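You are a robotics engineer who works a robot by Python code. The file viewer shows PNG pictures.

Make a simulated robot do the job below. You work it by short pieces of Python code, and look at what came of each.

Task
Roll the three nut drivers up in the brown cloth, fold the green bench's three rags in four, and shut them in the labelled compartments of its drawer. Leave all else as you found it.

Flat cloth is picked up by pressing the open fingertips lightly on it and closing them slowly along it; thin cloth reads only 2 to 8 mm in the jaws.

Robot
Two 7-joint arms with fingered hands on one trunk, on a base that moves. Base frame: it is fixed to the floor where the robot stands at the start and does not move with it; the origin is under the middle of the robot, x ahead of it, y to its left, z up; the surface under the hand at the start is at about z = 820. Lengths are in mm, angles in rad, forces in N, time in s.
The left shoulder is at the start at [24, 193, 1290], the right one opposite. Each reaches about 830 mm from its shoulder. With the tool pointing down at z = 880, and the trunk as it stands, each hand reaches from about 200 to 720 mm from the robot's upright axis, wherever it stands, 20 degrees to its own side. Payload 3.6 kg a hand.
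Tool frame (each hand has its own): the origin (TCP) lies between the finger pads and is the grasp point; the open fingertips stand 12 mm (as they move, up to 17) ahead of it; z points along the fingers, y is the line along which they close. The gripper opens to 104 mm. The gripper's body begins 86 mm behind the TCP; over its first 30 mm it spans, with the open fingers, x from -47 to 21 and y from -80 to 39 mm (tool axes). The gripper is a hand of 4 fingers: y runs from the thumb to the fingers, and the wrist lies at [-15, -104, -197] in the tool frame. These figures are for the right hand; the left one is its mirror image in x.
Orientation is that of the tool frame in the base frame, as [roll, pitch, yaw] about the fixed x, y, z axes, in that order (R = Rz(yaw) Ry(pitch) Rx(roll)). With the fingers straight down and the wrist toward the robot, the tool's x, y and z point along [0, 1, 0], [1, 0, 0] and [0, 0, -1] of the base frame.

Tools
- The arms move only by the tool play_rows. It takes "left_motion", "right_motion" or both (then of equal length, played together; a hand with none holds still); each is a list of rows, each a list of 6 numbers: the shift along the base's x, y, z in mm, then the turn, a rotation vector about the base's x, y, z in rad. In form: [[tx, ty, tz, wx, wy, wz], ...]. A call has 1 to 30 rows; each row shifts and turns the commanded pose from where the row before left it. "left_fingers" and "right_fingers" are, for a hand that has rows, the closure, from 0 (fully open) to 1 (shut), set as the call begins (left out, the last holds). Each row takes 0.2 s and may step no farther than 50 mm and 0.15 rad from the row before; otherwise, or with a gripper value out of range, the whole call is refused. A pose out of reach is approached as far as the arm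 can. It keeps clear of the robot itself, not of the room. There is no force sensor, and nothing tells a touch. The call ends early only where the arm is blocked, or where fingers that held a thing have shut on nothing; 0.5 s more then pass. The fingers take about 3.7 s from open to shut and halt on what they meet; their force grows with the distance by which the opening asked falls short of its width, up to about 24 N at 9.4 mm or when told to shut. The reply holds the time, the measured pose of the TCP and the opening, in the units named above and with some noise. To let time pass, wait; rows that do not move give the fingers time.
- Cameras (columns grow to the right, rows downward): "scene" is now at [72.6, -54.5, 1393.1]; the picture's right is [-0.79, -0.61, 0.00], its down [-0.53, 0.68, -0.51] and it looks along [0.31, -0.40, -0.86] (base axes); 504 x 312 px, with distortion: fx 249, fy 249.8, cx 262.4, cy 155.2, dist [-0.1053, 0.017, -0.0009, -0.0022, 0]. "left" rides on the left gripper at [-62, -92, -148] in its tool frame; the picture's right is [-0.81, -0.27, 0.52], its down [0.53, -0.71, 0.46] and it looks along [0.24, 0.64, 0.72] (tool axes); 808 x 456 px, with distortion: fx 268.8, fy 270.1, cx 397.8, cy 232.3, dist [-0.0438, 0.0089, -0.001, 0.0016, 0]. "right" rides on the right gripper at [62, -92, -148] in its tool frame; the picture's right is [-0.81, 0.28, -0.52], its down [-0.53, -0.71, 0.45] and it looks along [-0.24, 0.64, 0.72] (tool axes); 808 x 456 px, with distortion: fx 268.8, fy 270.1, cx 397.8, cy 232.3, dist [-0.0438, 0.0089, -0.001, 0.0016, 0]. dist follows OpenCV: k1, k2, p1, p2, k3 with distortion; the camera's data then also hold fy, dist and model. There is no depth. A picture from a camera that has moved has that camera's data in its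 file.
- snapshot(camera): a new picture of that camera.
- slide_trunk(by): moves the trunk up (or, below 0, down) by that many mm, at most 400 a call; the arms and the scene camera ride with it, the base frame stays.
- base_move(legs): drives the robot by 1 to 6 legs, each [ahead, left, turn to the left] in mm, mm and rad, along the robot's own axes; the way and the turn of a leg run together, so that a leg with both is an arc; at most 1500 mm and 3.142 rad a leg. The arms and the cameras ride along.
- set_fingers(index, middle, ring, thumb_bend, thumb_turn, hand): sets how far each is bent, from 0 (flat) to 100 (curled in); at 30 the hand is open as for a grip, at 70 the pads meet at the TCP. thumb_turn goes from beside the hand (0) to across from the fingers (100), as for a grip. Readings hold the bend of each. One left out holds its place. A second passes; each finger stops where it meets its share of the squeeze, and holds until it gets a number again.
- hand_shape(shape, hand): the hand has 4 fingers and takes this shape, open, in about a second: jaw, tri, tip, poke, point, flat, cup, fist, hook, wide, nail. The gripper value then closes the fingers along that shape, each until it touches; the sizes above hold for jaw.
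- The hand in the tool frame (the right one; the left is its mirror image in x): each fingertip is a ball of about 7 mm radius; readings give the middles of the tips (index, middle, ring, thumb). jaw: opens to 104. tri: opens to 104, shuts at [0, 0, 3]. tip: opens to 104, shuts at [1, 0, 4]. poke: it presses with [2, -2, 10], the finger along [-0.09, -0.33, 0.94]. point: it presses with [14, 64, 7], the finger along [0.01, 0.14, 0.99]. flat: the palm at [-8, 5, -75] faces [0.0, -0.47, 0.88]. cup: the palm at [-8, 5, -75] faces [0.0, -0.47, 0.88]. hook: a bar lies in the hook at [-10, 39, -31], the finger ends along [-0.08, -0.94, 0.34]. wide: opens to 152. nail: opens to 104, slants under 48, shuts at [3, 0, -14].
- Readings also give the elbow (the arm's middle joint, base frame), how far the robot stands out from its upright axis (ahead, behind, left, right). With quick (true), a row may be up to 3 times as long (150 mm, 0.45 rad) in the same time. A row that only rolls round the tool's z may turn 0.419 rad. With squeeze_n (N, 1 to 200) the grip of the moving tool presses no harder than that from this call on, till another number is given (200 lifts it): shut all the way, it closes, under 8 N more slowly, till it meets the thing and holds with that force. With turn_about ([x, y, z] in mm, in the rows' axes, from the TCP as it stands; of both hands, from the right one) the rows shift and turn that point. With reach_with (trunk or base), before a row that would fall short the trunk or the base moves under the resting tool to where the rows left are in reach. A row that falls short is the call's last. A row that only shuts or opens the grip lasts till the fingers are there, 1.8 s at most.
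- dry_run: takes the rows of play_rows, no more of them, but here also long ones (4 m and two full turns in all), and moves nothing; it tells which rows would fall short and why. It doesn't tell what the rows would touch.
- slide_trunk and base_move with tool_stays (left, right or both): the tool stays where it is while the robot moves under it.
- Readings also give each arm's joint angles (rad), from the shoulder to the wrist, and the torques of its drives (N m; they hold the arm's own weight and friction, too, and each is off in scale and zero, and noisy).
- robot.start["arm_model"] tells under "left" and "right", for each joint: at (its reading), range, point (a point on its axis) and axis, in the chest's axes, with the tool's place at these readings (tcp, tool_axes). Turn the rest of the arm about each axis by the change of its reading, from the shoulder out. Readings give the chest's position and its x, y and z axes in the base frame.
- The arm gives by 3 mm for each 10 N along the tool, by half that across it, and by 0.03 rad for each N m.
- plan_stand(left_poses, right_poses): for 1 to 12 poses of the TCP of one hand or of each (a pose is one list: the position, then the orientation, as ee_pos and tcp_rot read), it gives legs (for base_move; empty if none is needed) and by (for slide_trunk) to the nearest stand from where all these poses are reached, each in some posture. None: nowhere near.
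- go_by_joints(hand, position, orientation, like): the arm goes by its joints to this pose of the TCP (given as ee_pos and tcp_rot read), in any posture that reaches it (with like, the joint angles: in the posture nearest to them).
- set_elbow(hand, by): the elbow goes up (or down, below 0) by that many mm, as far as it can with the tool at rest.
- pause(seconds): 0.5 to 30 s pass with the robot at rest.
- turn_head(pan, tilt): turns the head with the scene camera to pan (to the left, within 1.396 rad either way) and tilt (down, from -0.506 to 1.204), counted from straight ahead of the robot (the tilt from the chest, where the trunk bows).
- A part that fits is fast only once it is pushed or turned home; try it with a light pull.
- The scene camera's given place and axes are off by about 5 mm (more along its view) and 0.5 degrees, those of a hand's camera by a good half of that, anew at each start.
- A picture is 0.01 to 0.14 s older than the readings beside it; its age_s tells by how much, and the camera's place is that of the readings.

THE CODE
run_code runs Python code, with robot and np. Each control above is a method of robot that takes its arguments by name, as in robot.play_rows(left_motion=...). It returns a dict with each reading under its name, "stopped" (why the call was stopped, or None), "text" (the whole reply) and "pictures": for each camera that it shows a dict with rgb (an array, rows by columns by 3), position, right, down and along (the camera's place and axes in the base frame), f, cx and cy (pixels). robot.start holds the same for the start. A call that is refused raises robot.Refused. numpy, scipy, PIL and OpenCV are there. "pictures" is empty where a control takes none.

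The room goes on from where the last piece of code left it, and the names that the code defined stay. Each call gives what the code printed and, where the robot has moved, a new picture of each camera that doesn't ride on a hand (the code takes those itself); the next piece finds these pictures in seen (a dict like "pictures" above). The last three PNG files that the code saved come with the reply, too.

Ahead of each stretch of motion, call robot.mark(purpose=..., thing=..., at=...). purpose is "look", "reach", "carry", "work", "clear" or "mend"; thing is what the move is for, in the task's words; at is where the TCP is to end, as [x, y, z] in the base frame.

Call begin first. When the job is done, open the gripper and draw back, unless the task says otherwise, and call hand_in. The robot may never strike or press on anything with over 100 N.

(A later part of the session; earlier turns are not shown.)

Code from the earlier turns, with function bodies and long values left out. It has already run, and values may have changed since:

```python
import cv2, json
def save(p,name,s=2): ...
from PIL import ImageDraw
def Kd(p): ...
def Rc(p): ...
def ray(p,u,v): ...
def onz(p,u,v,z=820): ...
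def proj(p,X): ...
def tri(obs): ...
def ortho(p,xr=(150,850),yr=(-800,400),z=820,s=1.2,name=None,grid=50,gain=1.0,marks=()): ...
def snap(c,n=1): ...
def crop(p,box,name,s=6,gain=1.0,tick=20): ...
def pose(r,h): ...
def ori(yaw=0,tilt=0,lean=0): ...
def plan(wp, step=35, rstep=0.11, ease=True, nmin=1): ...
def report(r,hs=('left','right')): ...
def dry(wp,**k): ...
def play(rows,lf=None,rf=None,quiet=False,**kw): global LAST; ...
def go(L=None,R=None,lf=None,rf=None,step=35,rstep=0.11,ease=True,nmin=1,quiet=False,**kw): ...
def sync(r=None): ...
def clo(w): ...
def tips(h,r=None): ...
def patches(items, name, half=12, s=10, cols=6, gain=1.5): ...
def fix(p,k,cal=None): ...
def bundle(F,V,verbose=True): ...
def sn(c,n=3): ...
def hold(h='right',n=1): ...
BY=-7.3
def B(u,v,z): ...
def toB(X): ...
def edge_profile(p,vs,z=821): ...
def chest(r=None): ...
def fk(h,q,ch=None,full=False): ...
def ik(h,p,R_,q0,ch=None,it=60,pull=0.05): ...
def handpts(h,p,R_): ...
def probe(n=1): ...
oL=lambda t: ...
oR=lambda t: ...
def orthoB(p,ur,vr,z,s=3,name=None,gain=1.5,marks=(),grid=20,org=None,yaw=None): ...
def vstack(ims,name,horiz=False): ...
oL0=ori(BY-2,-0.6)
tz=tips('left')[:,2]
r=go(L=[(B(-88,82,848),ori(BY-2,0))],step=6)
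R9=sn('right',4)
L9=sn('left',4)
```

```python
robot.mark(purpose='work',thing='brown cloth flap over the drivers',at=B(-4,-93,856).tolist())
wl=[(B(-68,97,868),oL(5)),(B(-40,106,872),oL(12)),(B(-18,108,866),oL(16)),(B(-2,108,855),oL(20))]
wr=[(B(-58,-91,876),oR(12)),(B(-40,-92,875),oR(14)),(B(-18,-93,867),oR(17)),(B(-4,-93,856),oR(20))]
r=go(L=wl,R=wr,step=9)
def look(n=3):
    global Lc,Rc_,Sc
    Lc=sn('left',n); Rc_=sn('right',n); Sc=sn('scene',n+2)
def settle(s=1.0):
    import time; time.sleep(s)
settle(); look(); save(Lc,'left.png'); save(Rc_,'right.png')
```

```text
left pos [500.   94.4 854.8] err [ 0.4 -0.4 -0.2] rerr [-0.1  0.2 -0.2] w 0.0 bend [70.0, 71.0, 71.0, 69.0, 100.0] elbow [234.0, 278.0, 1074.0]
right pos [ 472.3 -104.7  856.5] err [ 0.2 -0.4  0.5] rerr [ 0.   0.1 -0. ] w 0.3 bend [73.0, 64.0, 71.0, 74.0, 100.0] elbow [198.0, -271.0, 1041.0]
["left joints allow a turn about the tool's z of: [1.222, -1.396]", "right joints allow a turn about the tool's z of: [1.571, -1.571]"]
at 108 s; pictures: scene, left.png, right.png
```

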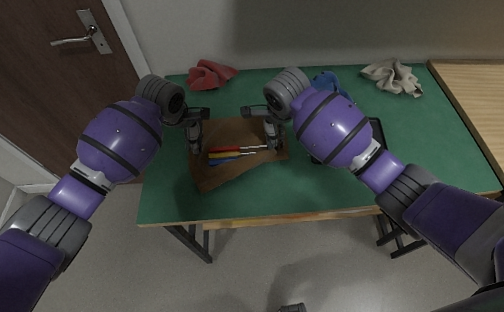

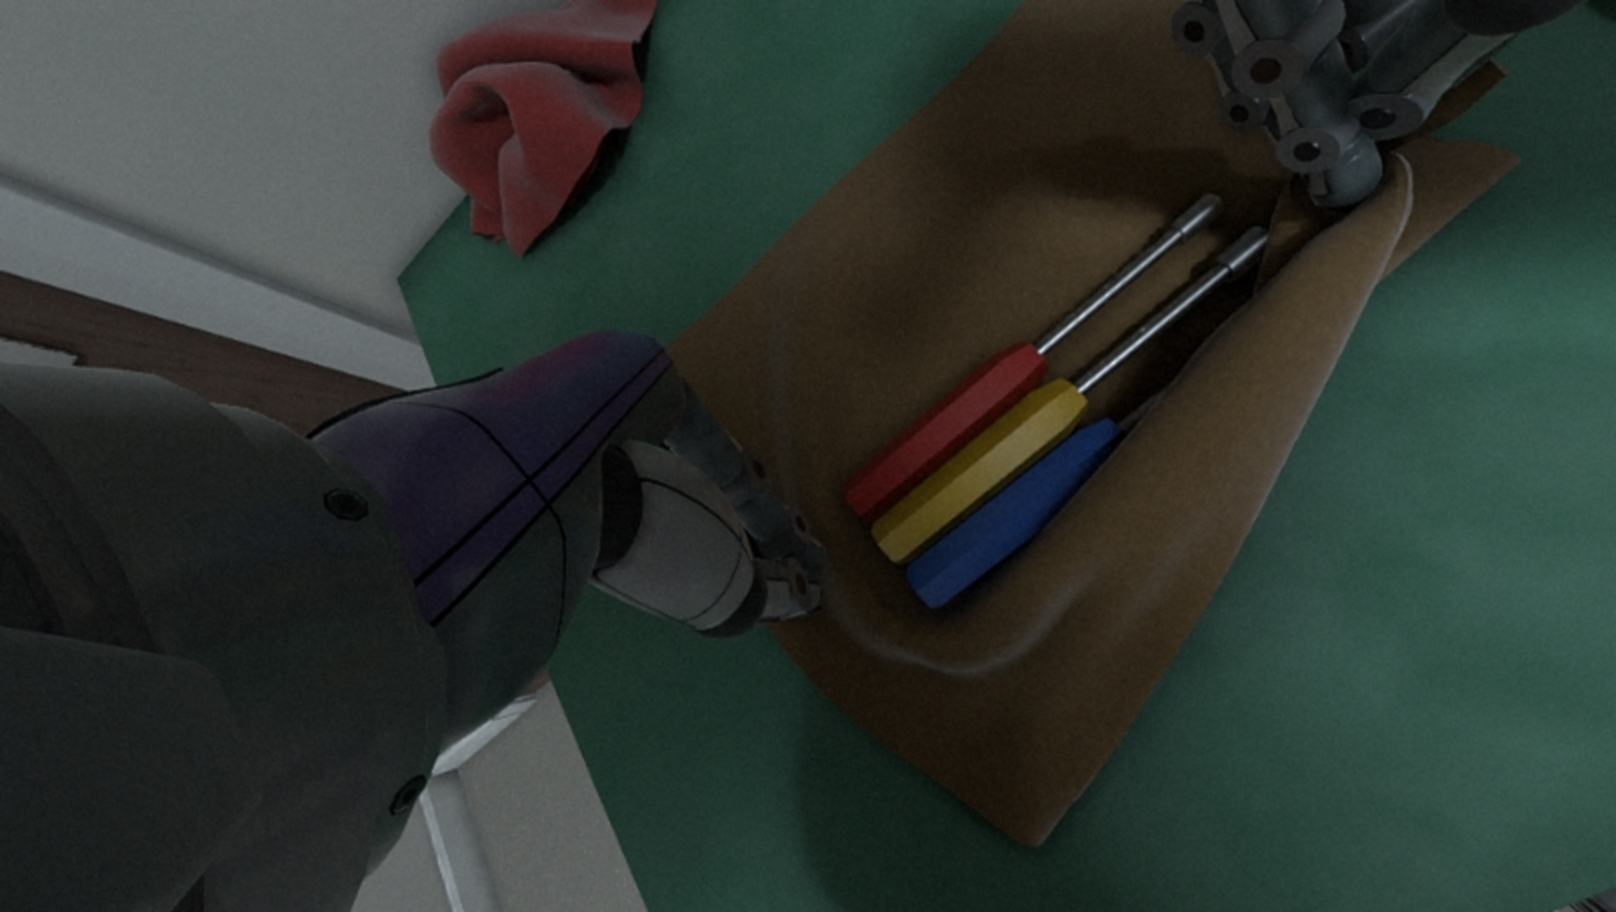

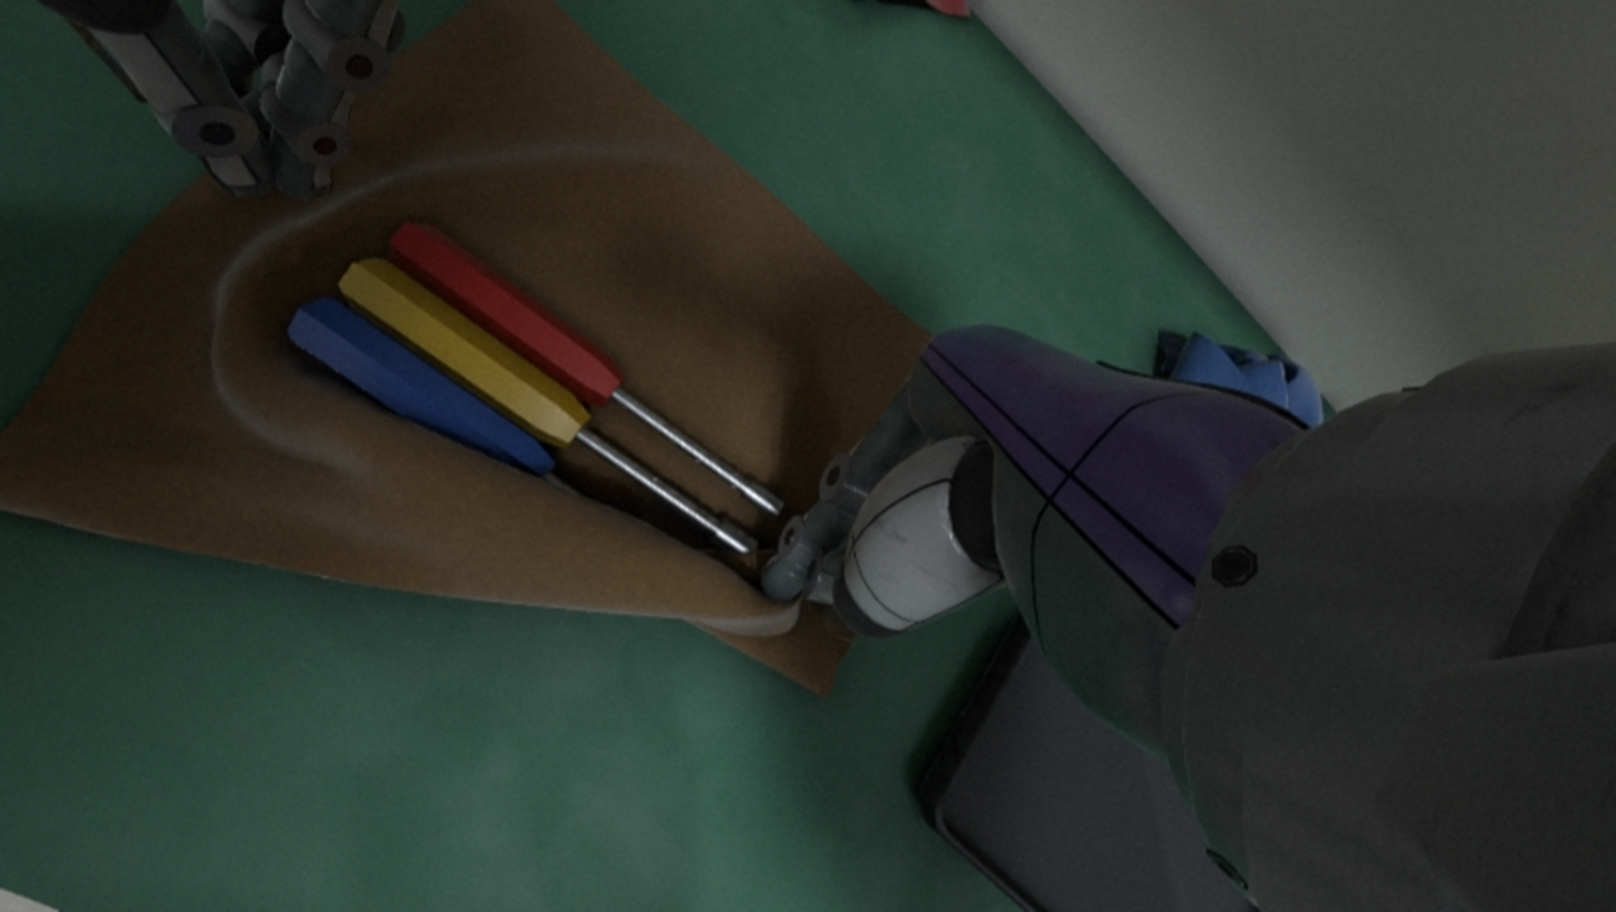

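```python
look(6)
for z in (822,):
    vstack([orthoB(p,(-140,30),(-170,170),z,2.6) for p in (Lc,Rc_,Sc)],'c1.png')
def edge_u(p,v,z,ur=(-150,-10)):
    us=np.arange(*ur,0.5); X=np.array([B(u,v,z) for u in us]); uv=np.nan_to_num(proj(p,X)).astype(np.float32)
    c=cv2.remap(p['rgb'].astype(np.float32),uv[None,:,0],uv[None,:,1],cv2.INTER_LINEAR)[0]
    s=(c[:,0]-c[:,1])/(c.sum(1)+1); return us[np.argmax(s>-0.03)]
for v in range(-60,90,15):
    best=min(((abs(edge_u(Lc,v,z,(-135,-10))-edge_u(Sc,v,z,(-135,-10))),z) for z in range(816,865)))
    print(v,best,edge_u(Lc,v,best[1],(-135,-10)),edge_u(Rc_,v,best[1],(-135,-10)))
```

```text
-60 (np.float64(9.5), 826) -51.5 -47.5
-45 (np.float64(0.0), 837) -55.5 -55.0
-30 (np.float64(0.0), 838) -62.5 -63.0
-15 (np.float64(0.5), 836) -70.5 -71.0
0 (np.float64(0.5), 834) -78.0 -78.5
15 (np.float64(0.0), 832) -84.5 -85.5
30 (np.float64(0.5), 832) -90.5 -91.5
45 (np.float64(0.5), 829) -97.5 -98.0
60 (np.float64(0.0), 826) -104.0 -104.5
75 (np.float64(0.0), 824) -110.0 -135.0
at 108 s; pictures: c1.png
```

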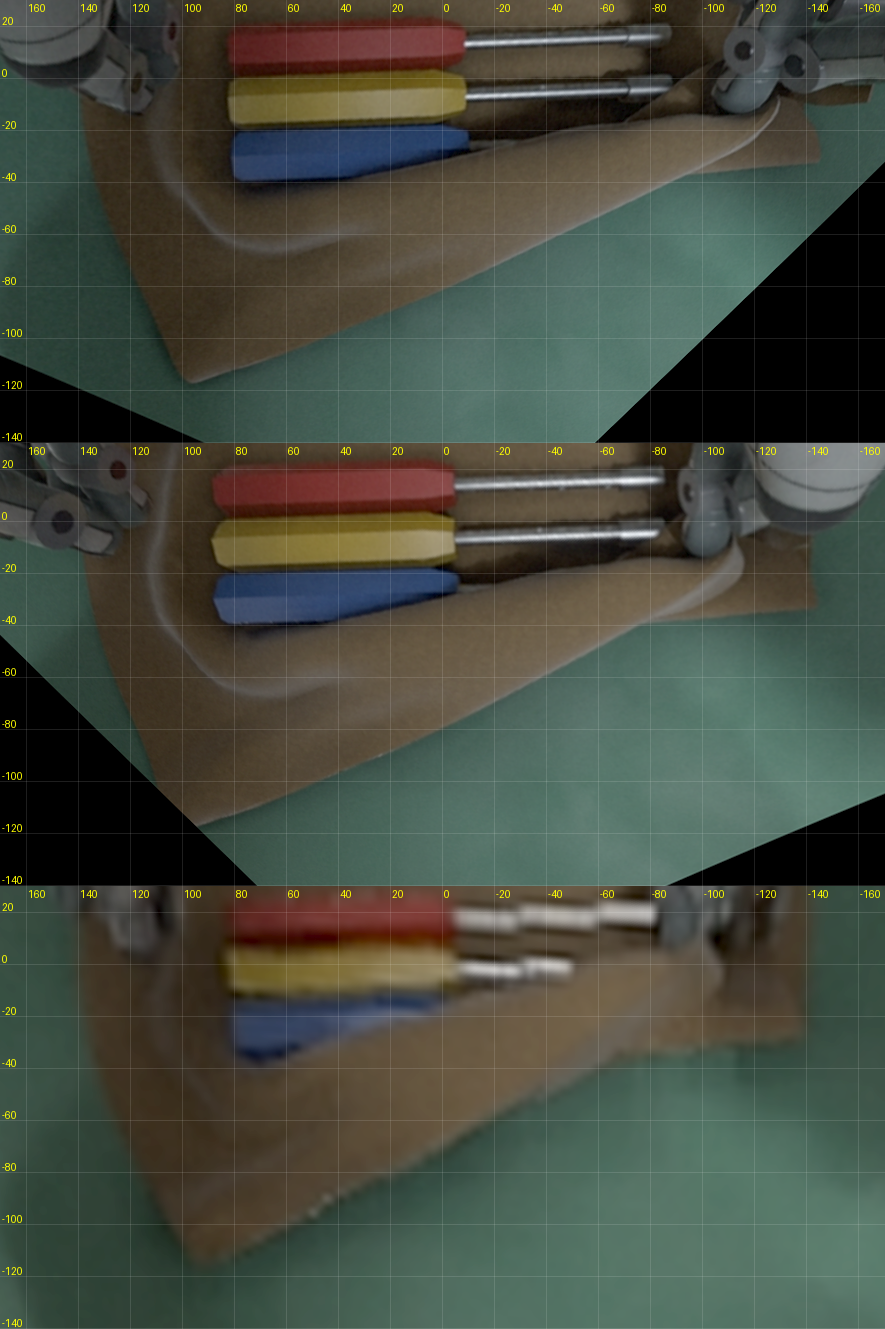

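```python
def attip(p,R_,tip): return np.asarray(p,float)-R_.apply(tip)
TH=np.array([0.4,-31,3.]); o1=ori(BY+6,-18)
robot.mark(purpose='mend',thing='near edge of the brown cloth',at=attip(B(-78,35,832),o1,TH).tolist())
wl=[(B(-40,90,880),ori(BY,5)),(attip(B(-112,33,856),o1,TH),o1),(attip(B(-110,30,833),o1,TH),o1)]
wr=[(B(-6,-93,860),oR(20)),(B(-8,-93,866),oR(20)),(B(-8,-93,868),oR(20))]
dry({'left':wl,'right':wr})
r=go(L=wl,R=wr,lf=clo(44),step=[20,20,8]); print(toB(tips('left')).round(1))
look(4); crop(Rc_,(0,100,420,380),'c1.png',3,1.8)
for v in range(-15,90,15):
    best=min(((abs(edge_u(Rc_,v,z,(-135,-10))-edge_u(Sc,v,z,(-135,-10))),z) for z in range(816,865)))
    print(v,best,edge_u(Rc_,v,best[1],(-135,-10)))
save(Lc,'left.png')
```

```text
dry 9 every row is in reach
left fingertips at the last pose, as now bent (base frame): [[413.0, 24.0, 843.0], [415.0, 41.0, 843.0], [416.0, 58.0, 846.0], [405.0, 31.0, 840.0]]
right fingertips at the last pose, as now bent (base frame): [[461.0, -99.0, 870.0], [480.0, -115.0, 859.0], [469.0, -132.0, 867.0], [471.0, -110.0, 869.0]]
left pos [411.1  29.9 845.5] err [-0.  -0.2  0.1] rerr [-0.1 -0.   0.2] w 43.1 bend [53.0, 53.0, 53.0, 54.0, 100.0] elbow [99.0, 295.0, 1003.0]
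right pos [ 467.8 -104.   867.6] err [-0.3 -0.2 -0.4] rerr [ 0.   0.1 -0.1] w 0.3 bend [73.0, 64.0, 71.0, 74.0, 100.0] elbow [197.0, -274.0, 1042.0]
["left joints allow a turn about the tool's z of: [1.571, -0.873]", "right joints allow a turn about the tool's z of: [1.047, -1.745]"]
[[ -52.    29.6  851.3]
 [ -54.4   46.2  849.9]
 [ -55.6   63.2  853.8]
 [-110.3   28.9  832.7]]
-15 (np.float64(0.5), 841) -72.5
0 (np.float64(0.0), 837) -79.5
15 (np.float64(10.5), 824) -87.0
30 (np.float64(0.0), 843) -135.0
45 (np.float64(0.0), 816) -135.0
60 (np.float64(0.0), 816) -135.0
75 (np.float64(0.0), 816) -135.0
at 110 s; pictures: scene, c1.png, left.png
```

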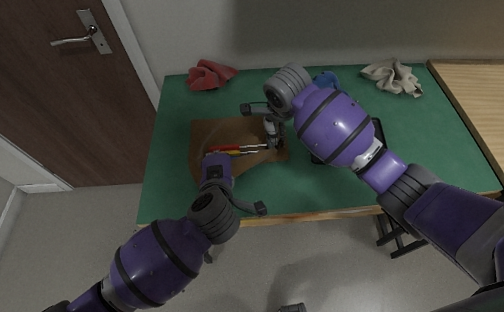

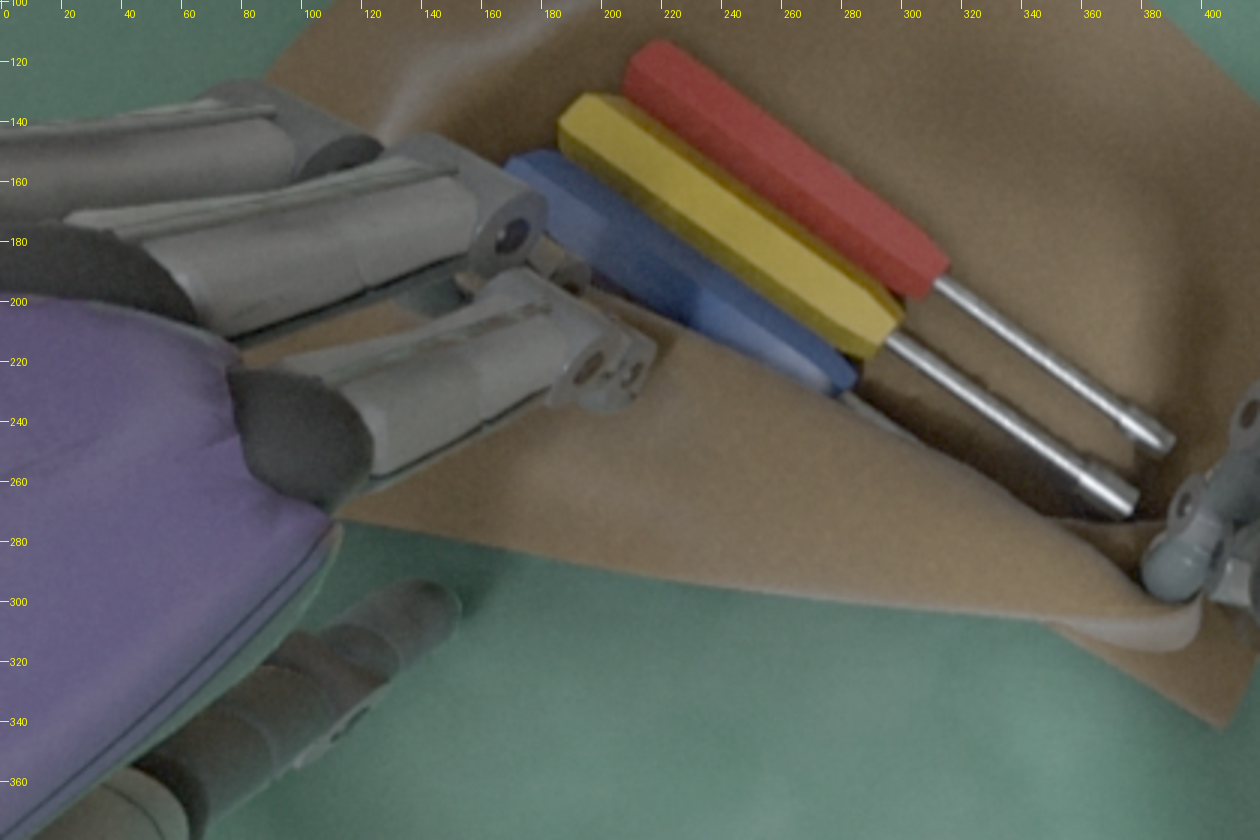

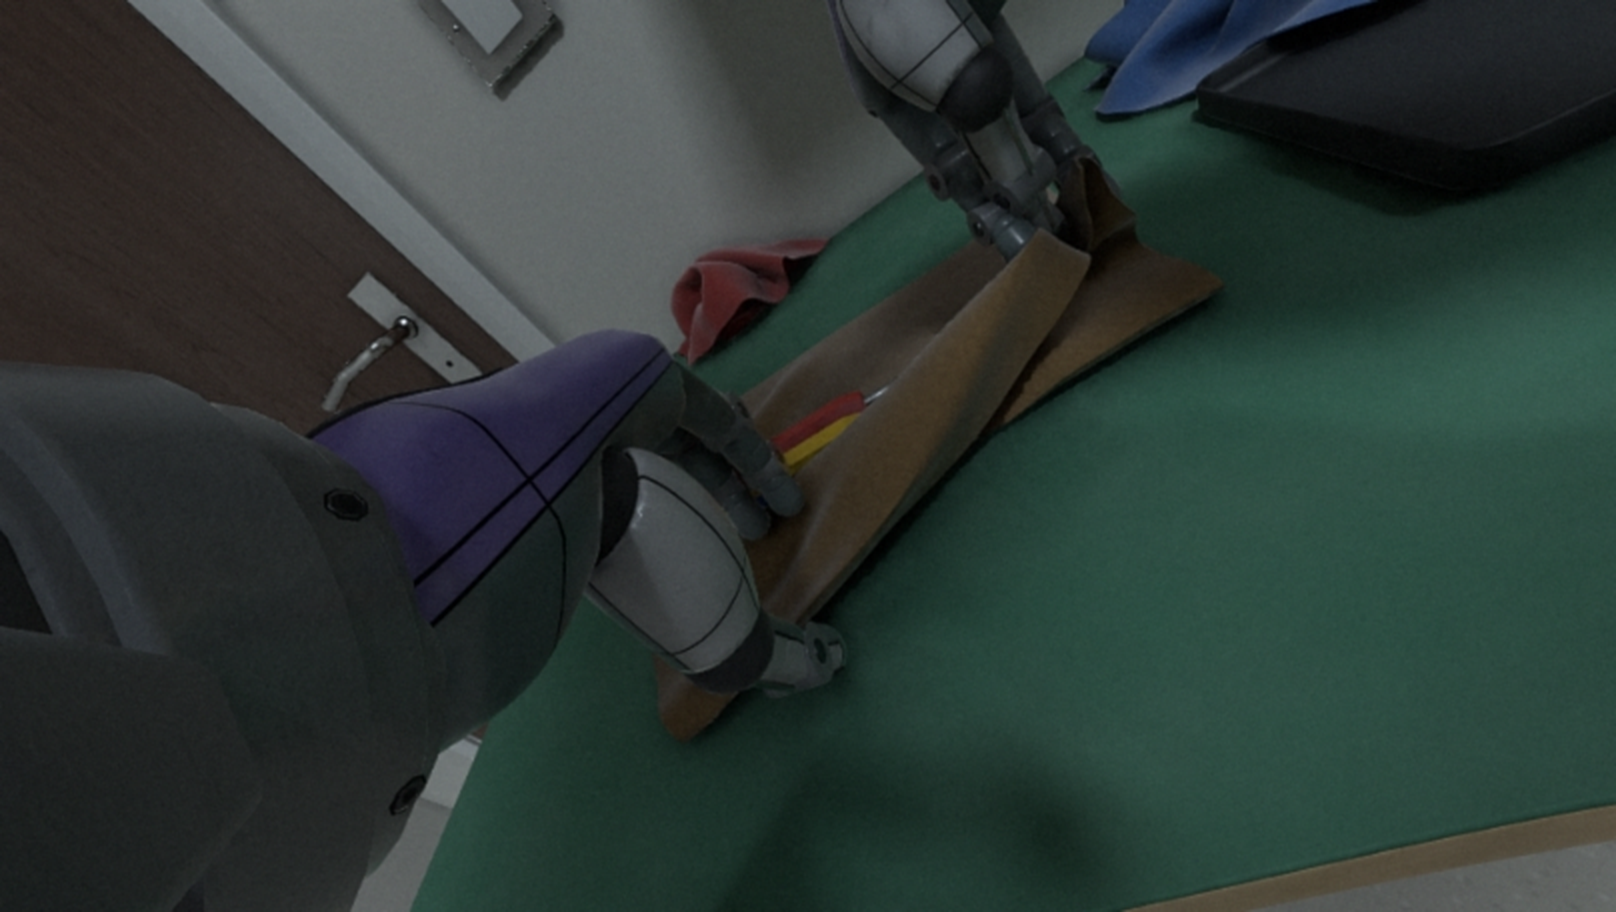

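```python
I=crop(Lc,(320,90,630,390),'c1.png',4,2.0); D=ImageDraw.Draw(I)
for v in range(-60,61,15):
    u=edge_u(Rc_,v,835,(-105,-10))
    for z,col in ((820,'blue'),(830,'red'),(840,'yellow')):
        X=onz(Rc_,*proj(Rc_,B(u,v,835)),z); a=(proj(Lc,X)-[320,90]+.5)*4
        D.ellipse([a[0]-3,a[1]-3,a[0]+3,a[1]+3],fill=col)
        if z==820: D.text((a[0]+5,a[1]),'%d,%d'%(u,v),fill='white')
I.save('c1.png')
```

```text
at 110 s; pictures: c1.png
```

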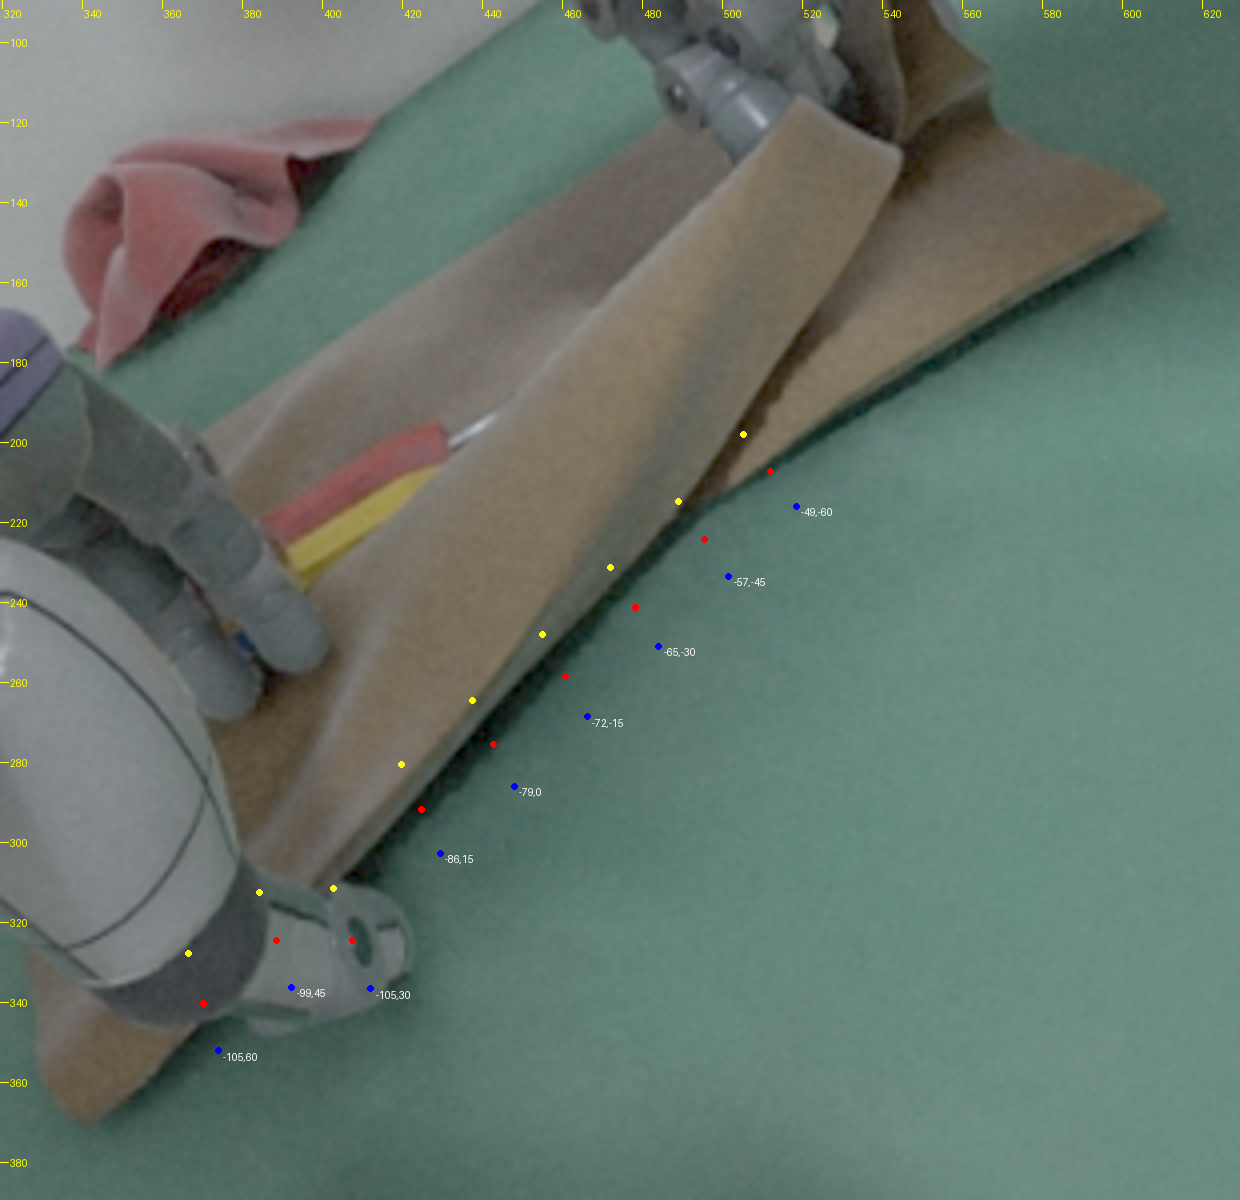

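```python
TH=np.array([0.4,-35,3.]); o1=ori(BY+6,-27)
wl=[(attip(B(-98,5,832),o1,TH),o1),(attip(B(-86,-12,830),o1,TH),o1)]
r=go(L=wl,lf=clo(52),step=9); print(toB(tips('left')).round(1))
wl=[(attip(B(-64,-6,830.5),o1,TH),o1),(attip(B(-66,12,832),o1,TH),o1),(attip(B(-72,35,835),o1,TH),o1)]
r=go(L=wl,step=6); print(toB(tips('left')).round(1))
look(4); crop(Lc,(300,110,610,410),'c1.png',4,2.0); crop(Rc_,(0,100,420,380),'c2.png',3,1.8)
```

```text
left pos [430.9 -14.9 848.5] err [ 0.  -0.2 -0.1] rerr [-0.1  0.2  0.2] w 50.1 bend [50.0, 50.0, 50.0, 52.0, 100.0] elbow [101.0, 252.0, 992.0]
["left joints allow a turn about the tool's z of: [1.92, -0.698]"]
[[-24.9 -11.7 859.5]
 [-25.8   4.9 860.1]
 [-28.3  21.3 862.3]
 [-84.1 -11.9 831. ]]
left pos [450.8  30.2 853.1] err [ 0.1  0.  -0.5] rerr [-0.1  0.1  0.2] w 50.1 bend [50.0, 50.0, 50.0, 52.0, 100.0] elbow [106.0, 287.0, 1003.0]
["left joints allow a turn about the tool's z of: [1.92, -1.047]"]
[[-10.9  35.5 864.2]
 [-11.8  52.2 864.7]
 [-14.3  68.5 867. ]
 [-69.9  35.  836.3]]
at 117 s; pictures: scene, c1.png, c2.png
```

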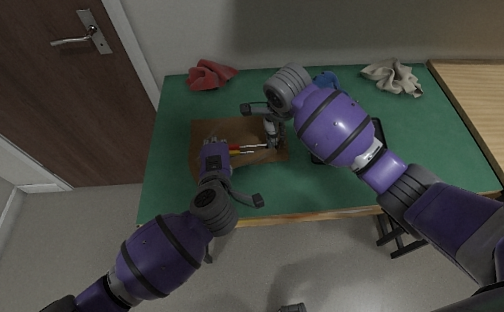

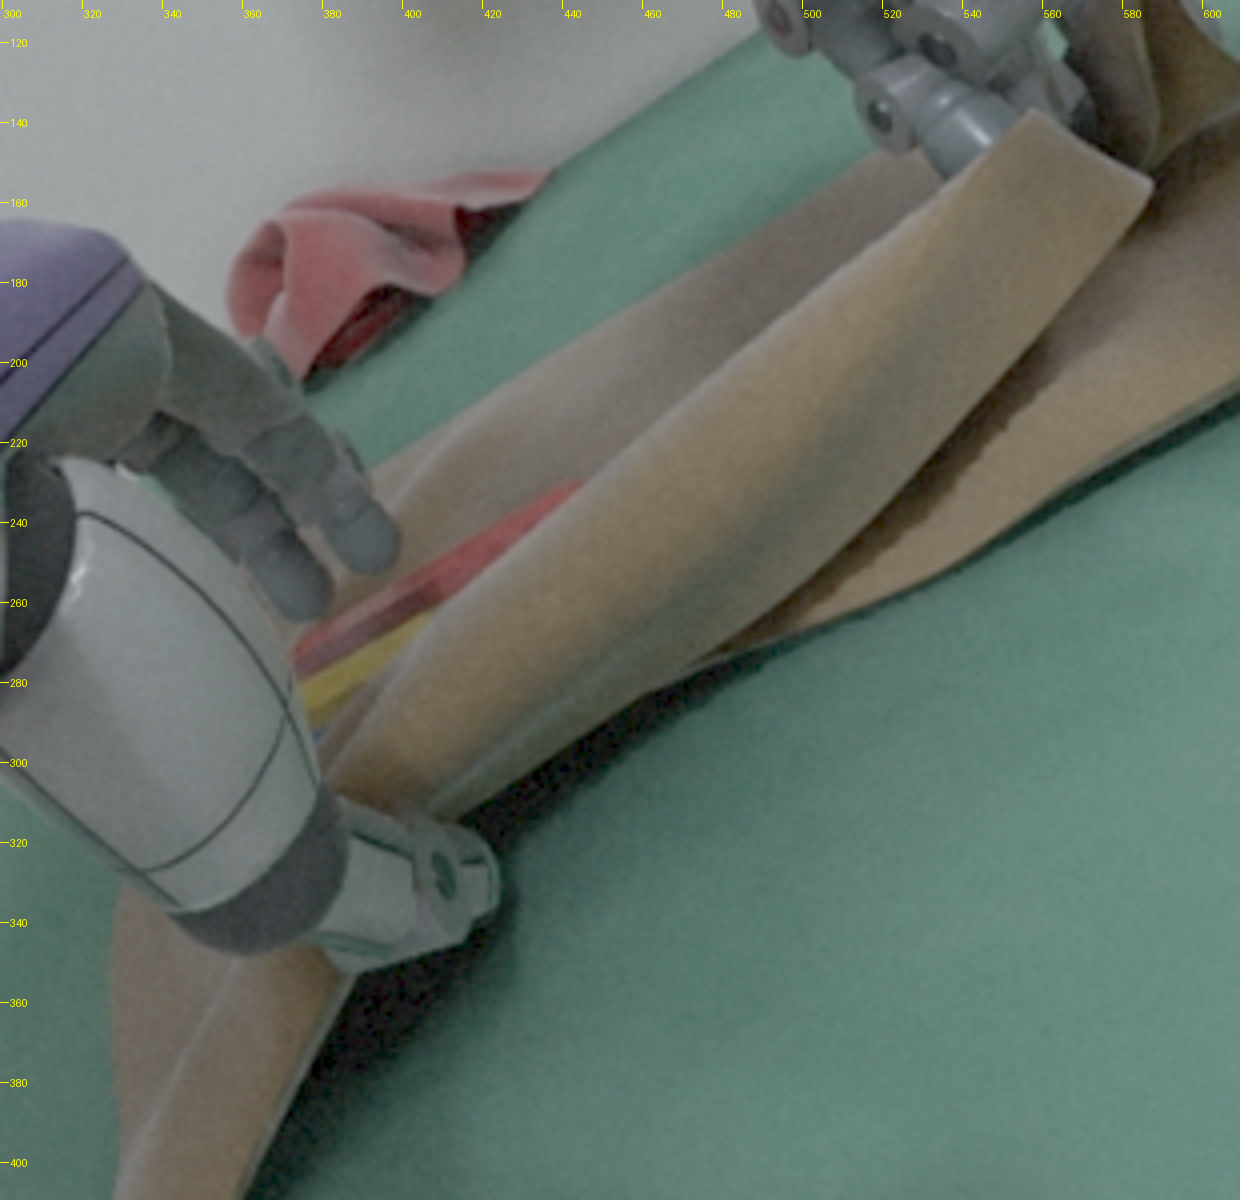

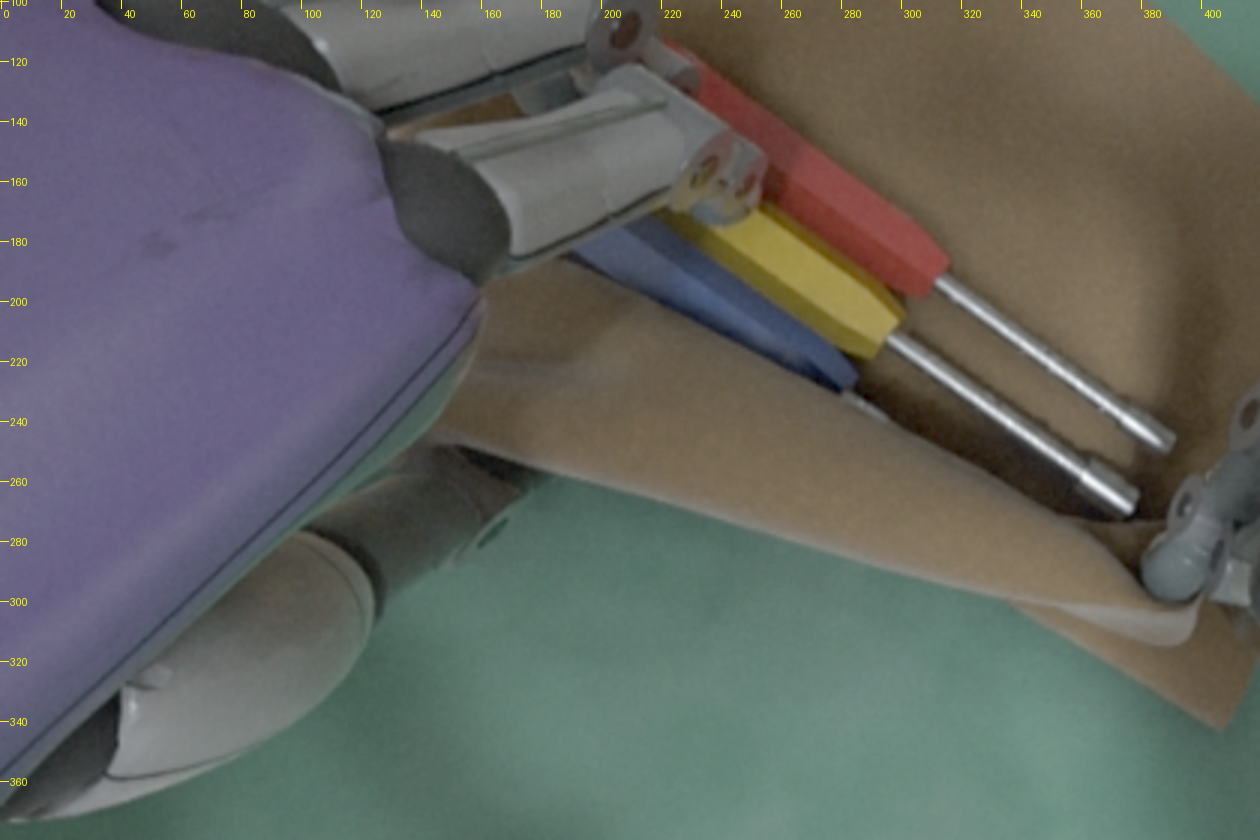

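```python
o2=ori(BY+4,-24)
r=go(L=[(B(-60,52,849),o2)],lf=1,nmin=10,ease=False,squeeze_n=18); print(r['left_fingertips'])
settle(); look(4); crop(Lc,(280,110,610,440),'c1.png',4,2.0); crop(Rc_,(0,100,420,380),'c2.png',3,1.8)
```

```text
left pos [435.3  45.6 848.9] err [ 0.3 -1.  -0.1] rerr [-0.  -0.1 -0.1] w 0.0 bend [70.0, 71.0, 72.0, 70.0, 100.0] elbow [102.0, 312.0, 1011.0]
["left joints allow a turn about the tool's z of: [1.745, -1.047]"]
[[-5.1, 2.8, 4.1], [11.0, 1.1, 4.1], [27.3, -0.6, 0.4], [-0.4, -9.0, 4.1]]
at 124 s; pictures: scene, c1.png, c2.png
```

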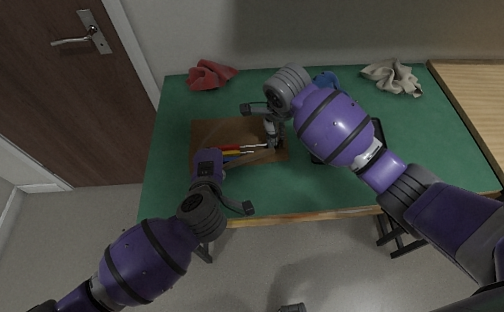

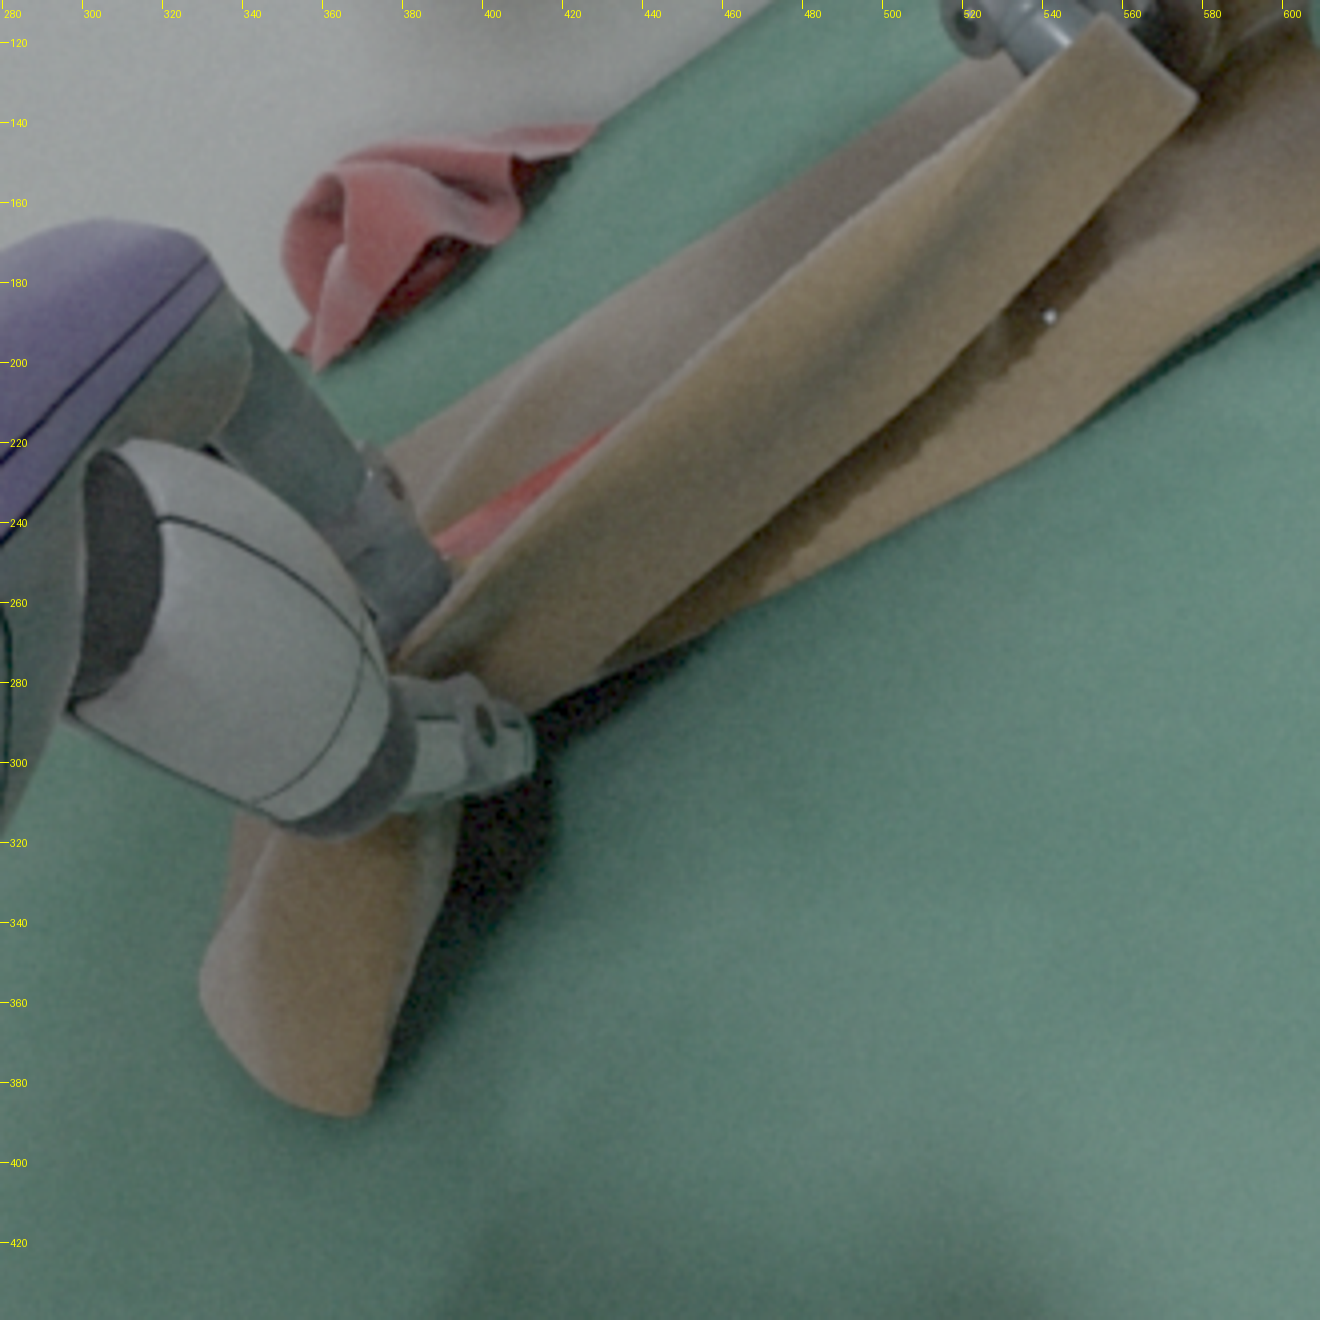

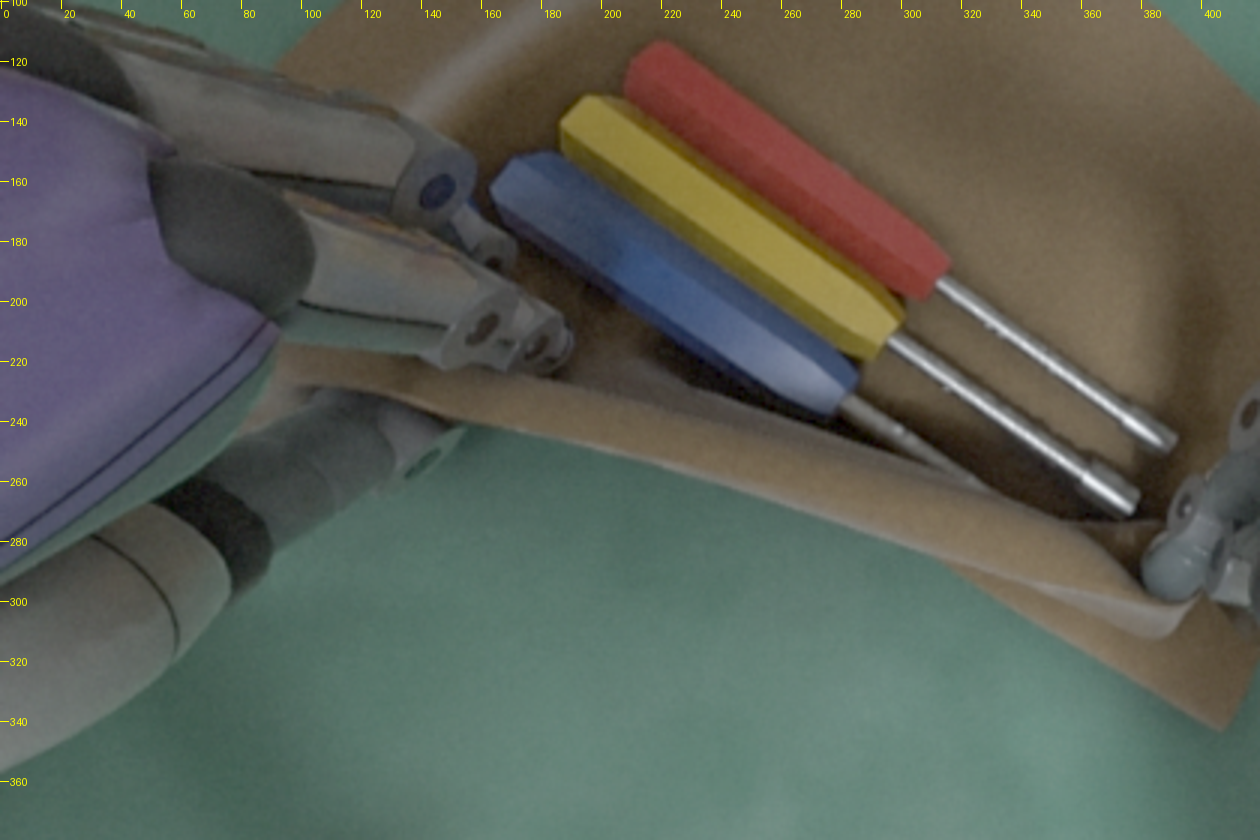

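```python
robot.mark(purpose='work',thing='brown cloth flap over the drivers',at=B(8,76,853).tolist())
wl=[(B(-56,60,873),ori(BY,-12)),(B(-32,70,880),ori(BY-5,6)),(B(-8,75,869),ori(BY-8,22)),(B(8,76,854),ori(BY-8,35))]
wr=[(B(-8,-93,868),oR(20)),(B(-7,-94,868),oR(23)),(B(-2,-95,864),oR(29)),(B(6,-95,854),oR(35))]
dry({'left':wl,'right':wr})
r=go(L=wl,R=wr,step=9)
settle(); look(); save(Lc,'left.png'); save(Rc_,'right.png'); crop(Sc,(160,90,330,220),'c1.png',7,1.7)
```

```text
dry 12 every row is in reach
left fingertips at the last pose, as now bent (base frame): [[505.0, 57.0, 849.0], [507.0, 72.0, 850.0], [512.0, 88.0, 854.0], [496.0, 64.0, 855.0]]
right fingertips at the last pose, as now bent (base frame): [[476.0, -103.0, 858.0], [491.0, -119.0, 842.0], [483.0, -136.0, 853.0], [485.0, -114.0, 854.0]]
left pos [504.5  56.7 854.3] err [-1.  -5.1  0.3] rerr [-0.6  0.1 -0.2] w 0.0 bend [67.0, 71.0, 72.0, 70.0, 100.0] elbow [285.0, 204.0, 1117.0]
right pos [ 482.5 -103.4  855.1] err [0.7 4.2 1.1] rerr [ 0.2 -0.3 -0.2] w 0.3 bend [73.0, 64.0, 71.0, 75.0, 100.0] elbow [244.0, -237.0, 1072.0]
["left joints allow a turn about the tool's z of: [0.524, -0.698]", "right joints allow a turn about the tool's z of: [0.698, -1.047]"]
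at 127 s; pictures: scene, left.png, right.png, c1.png
```

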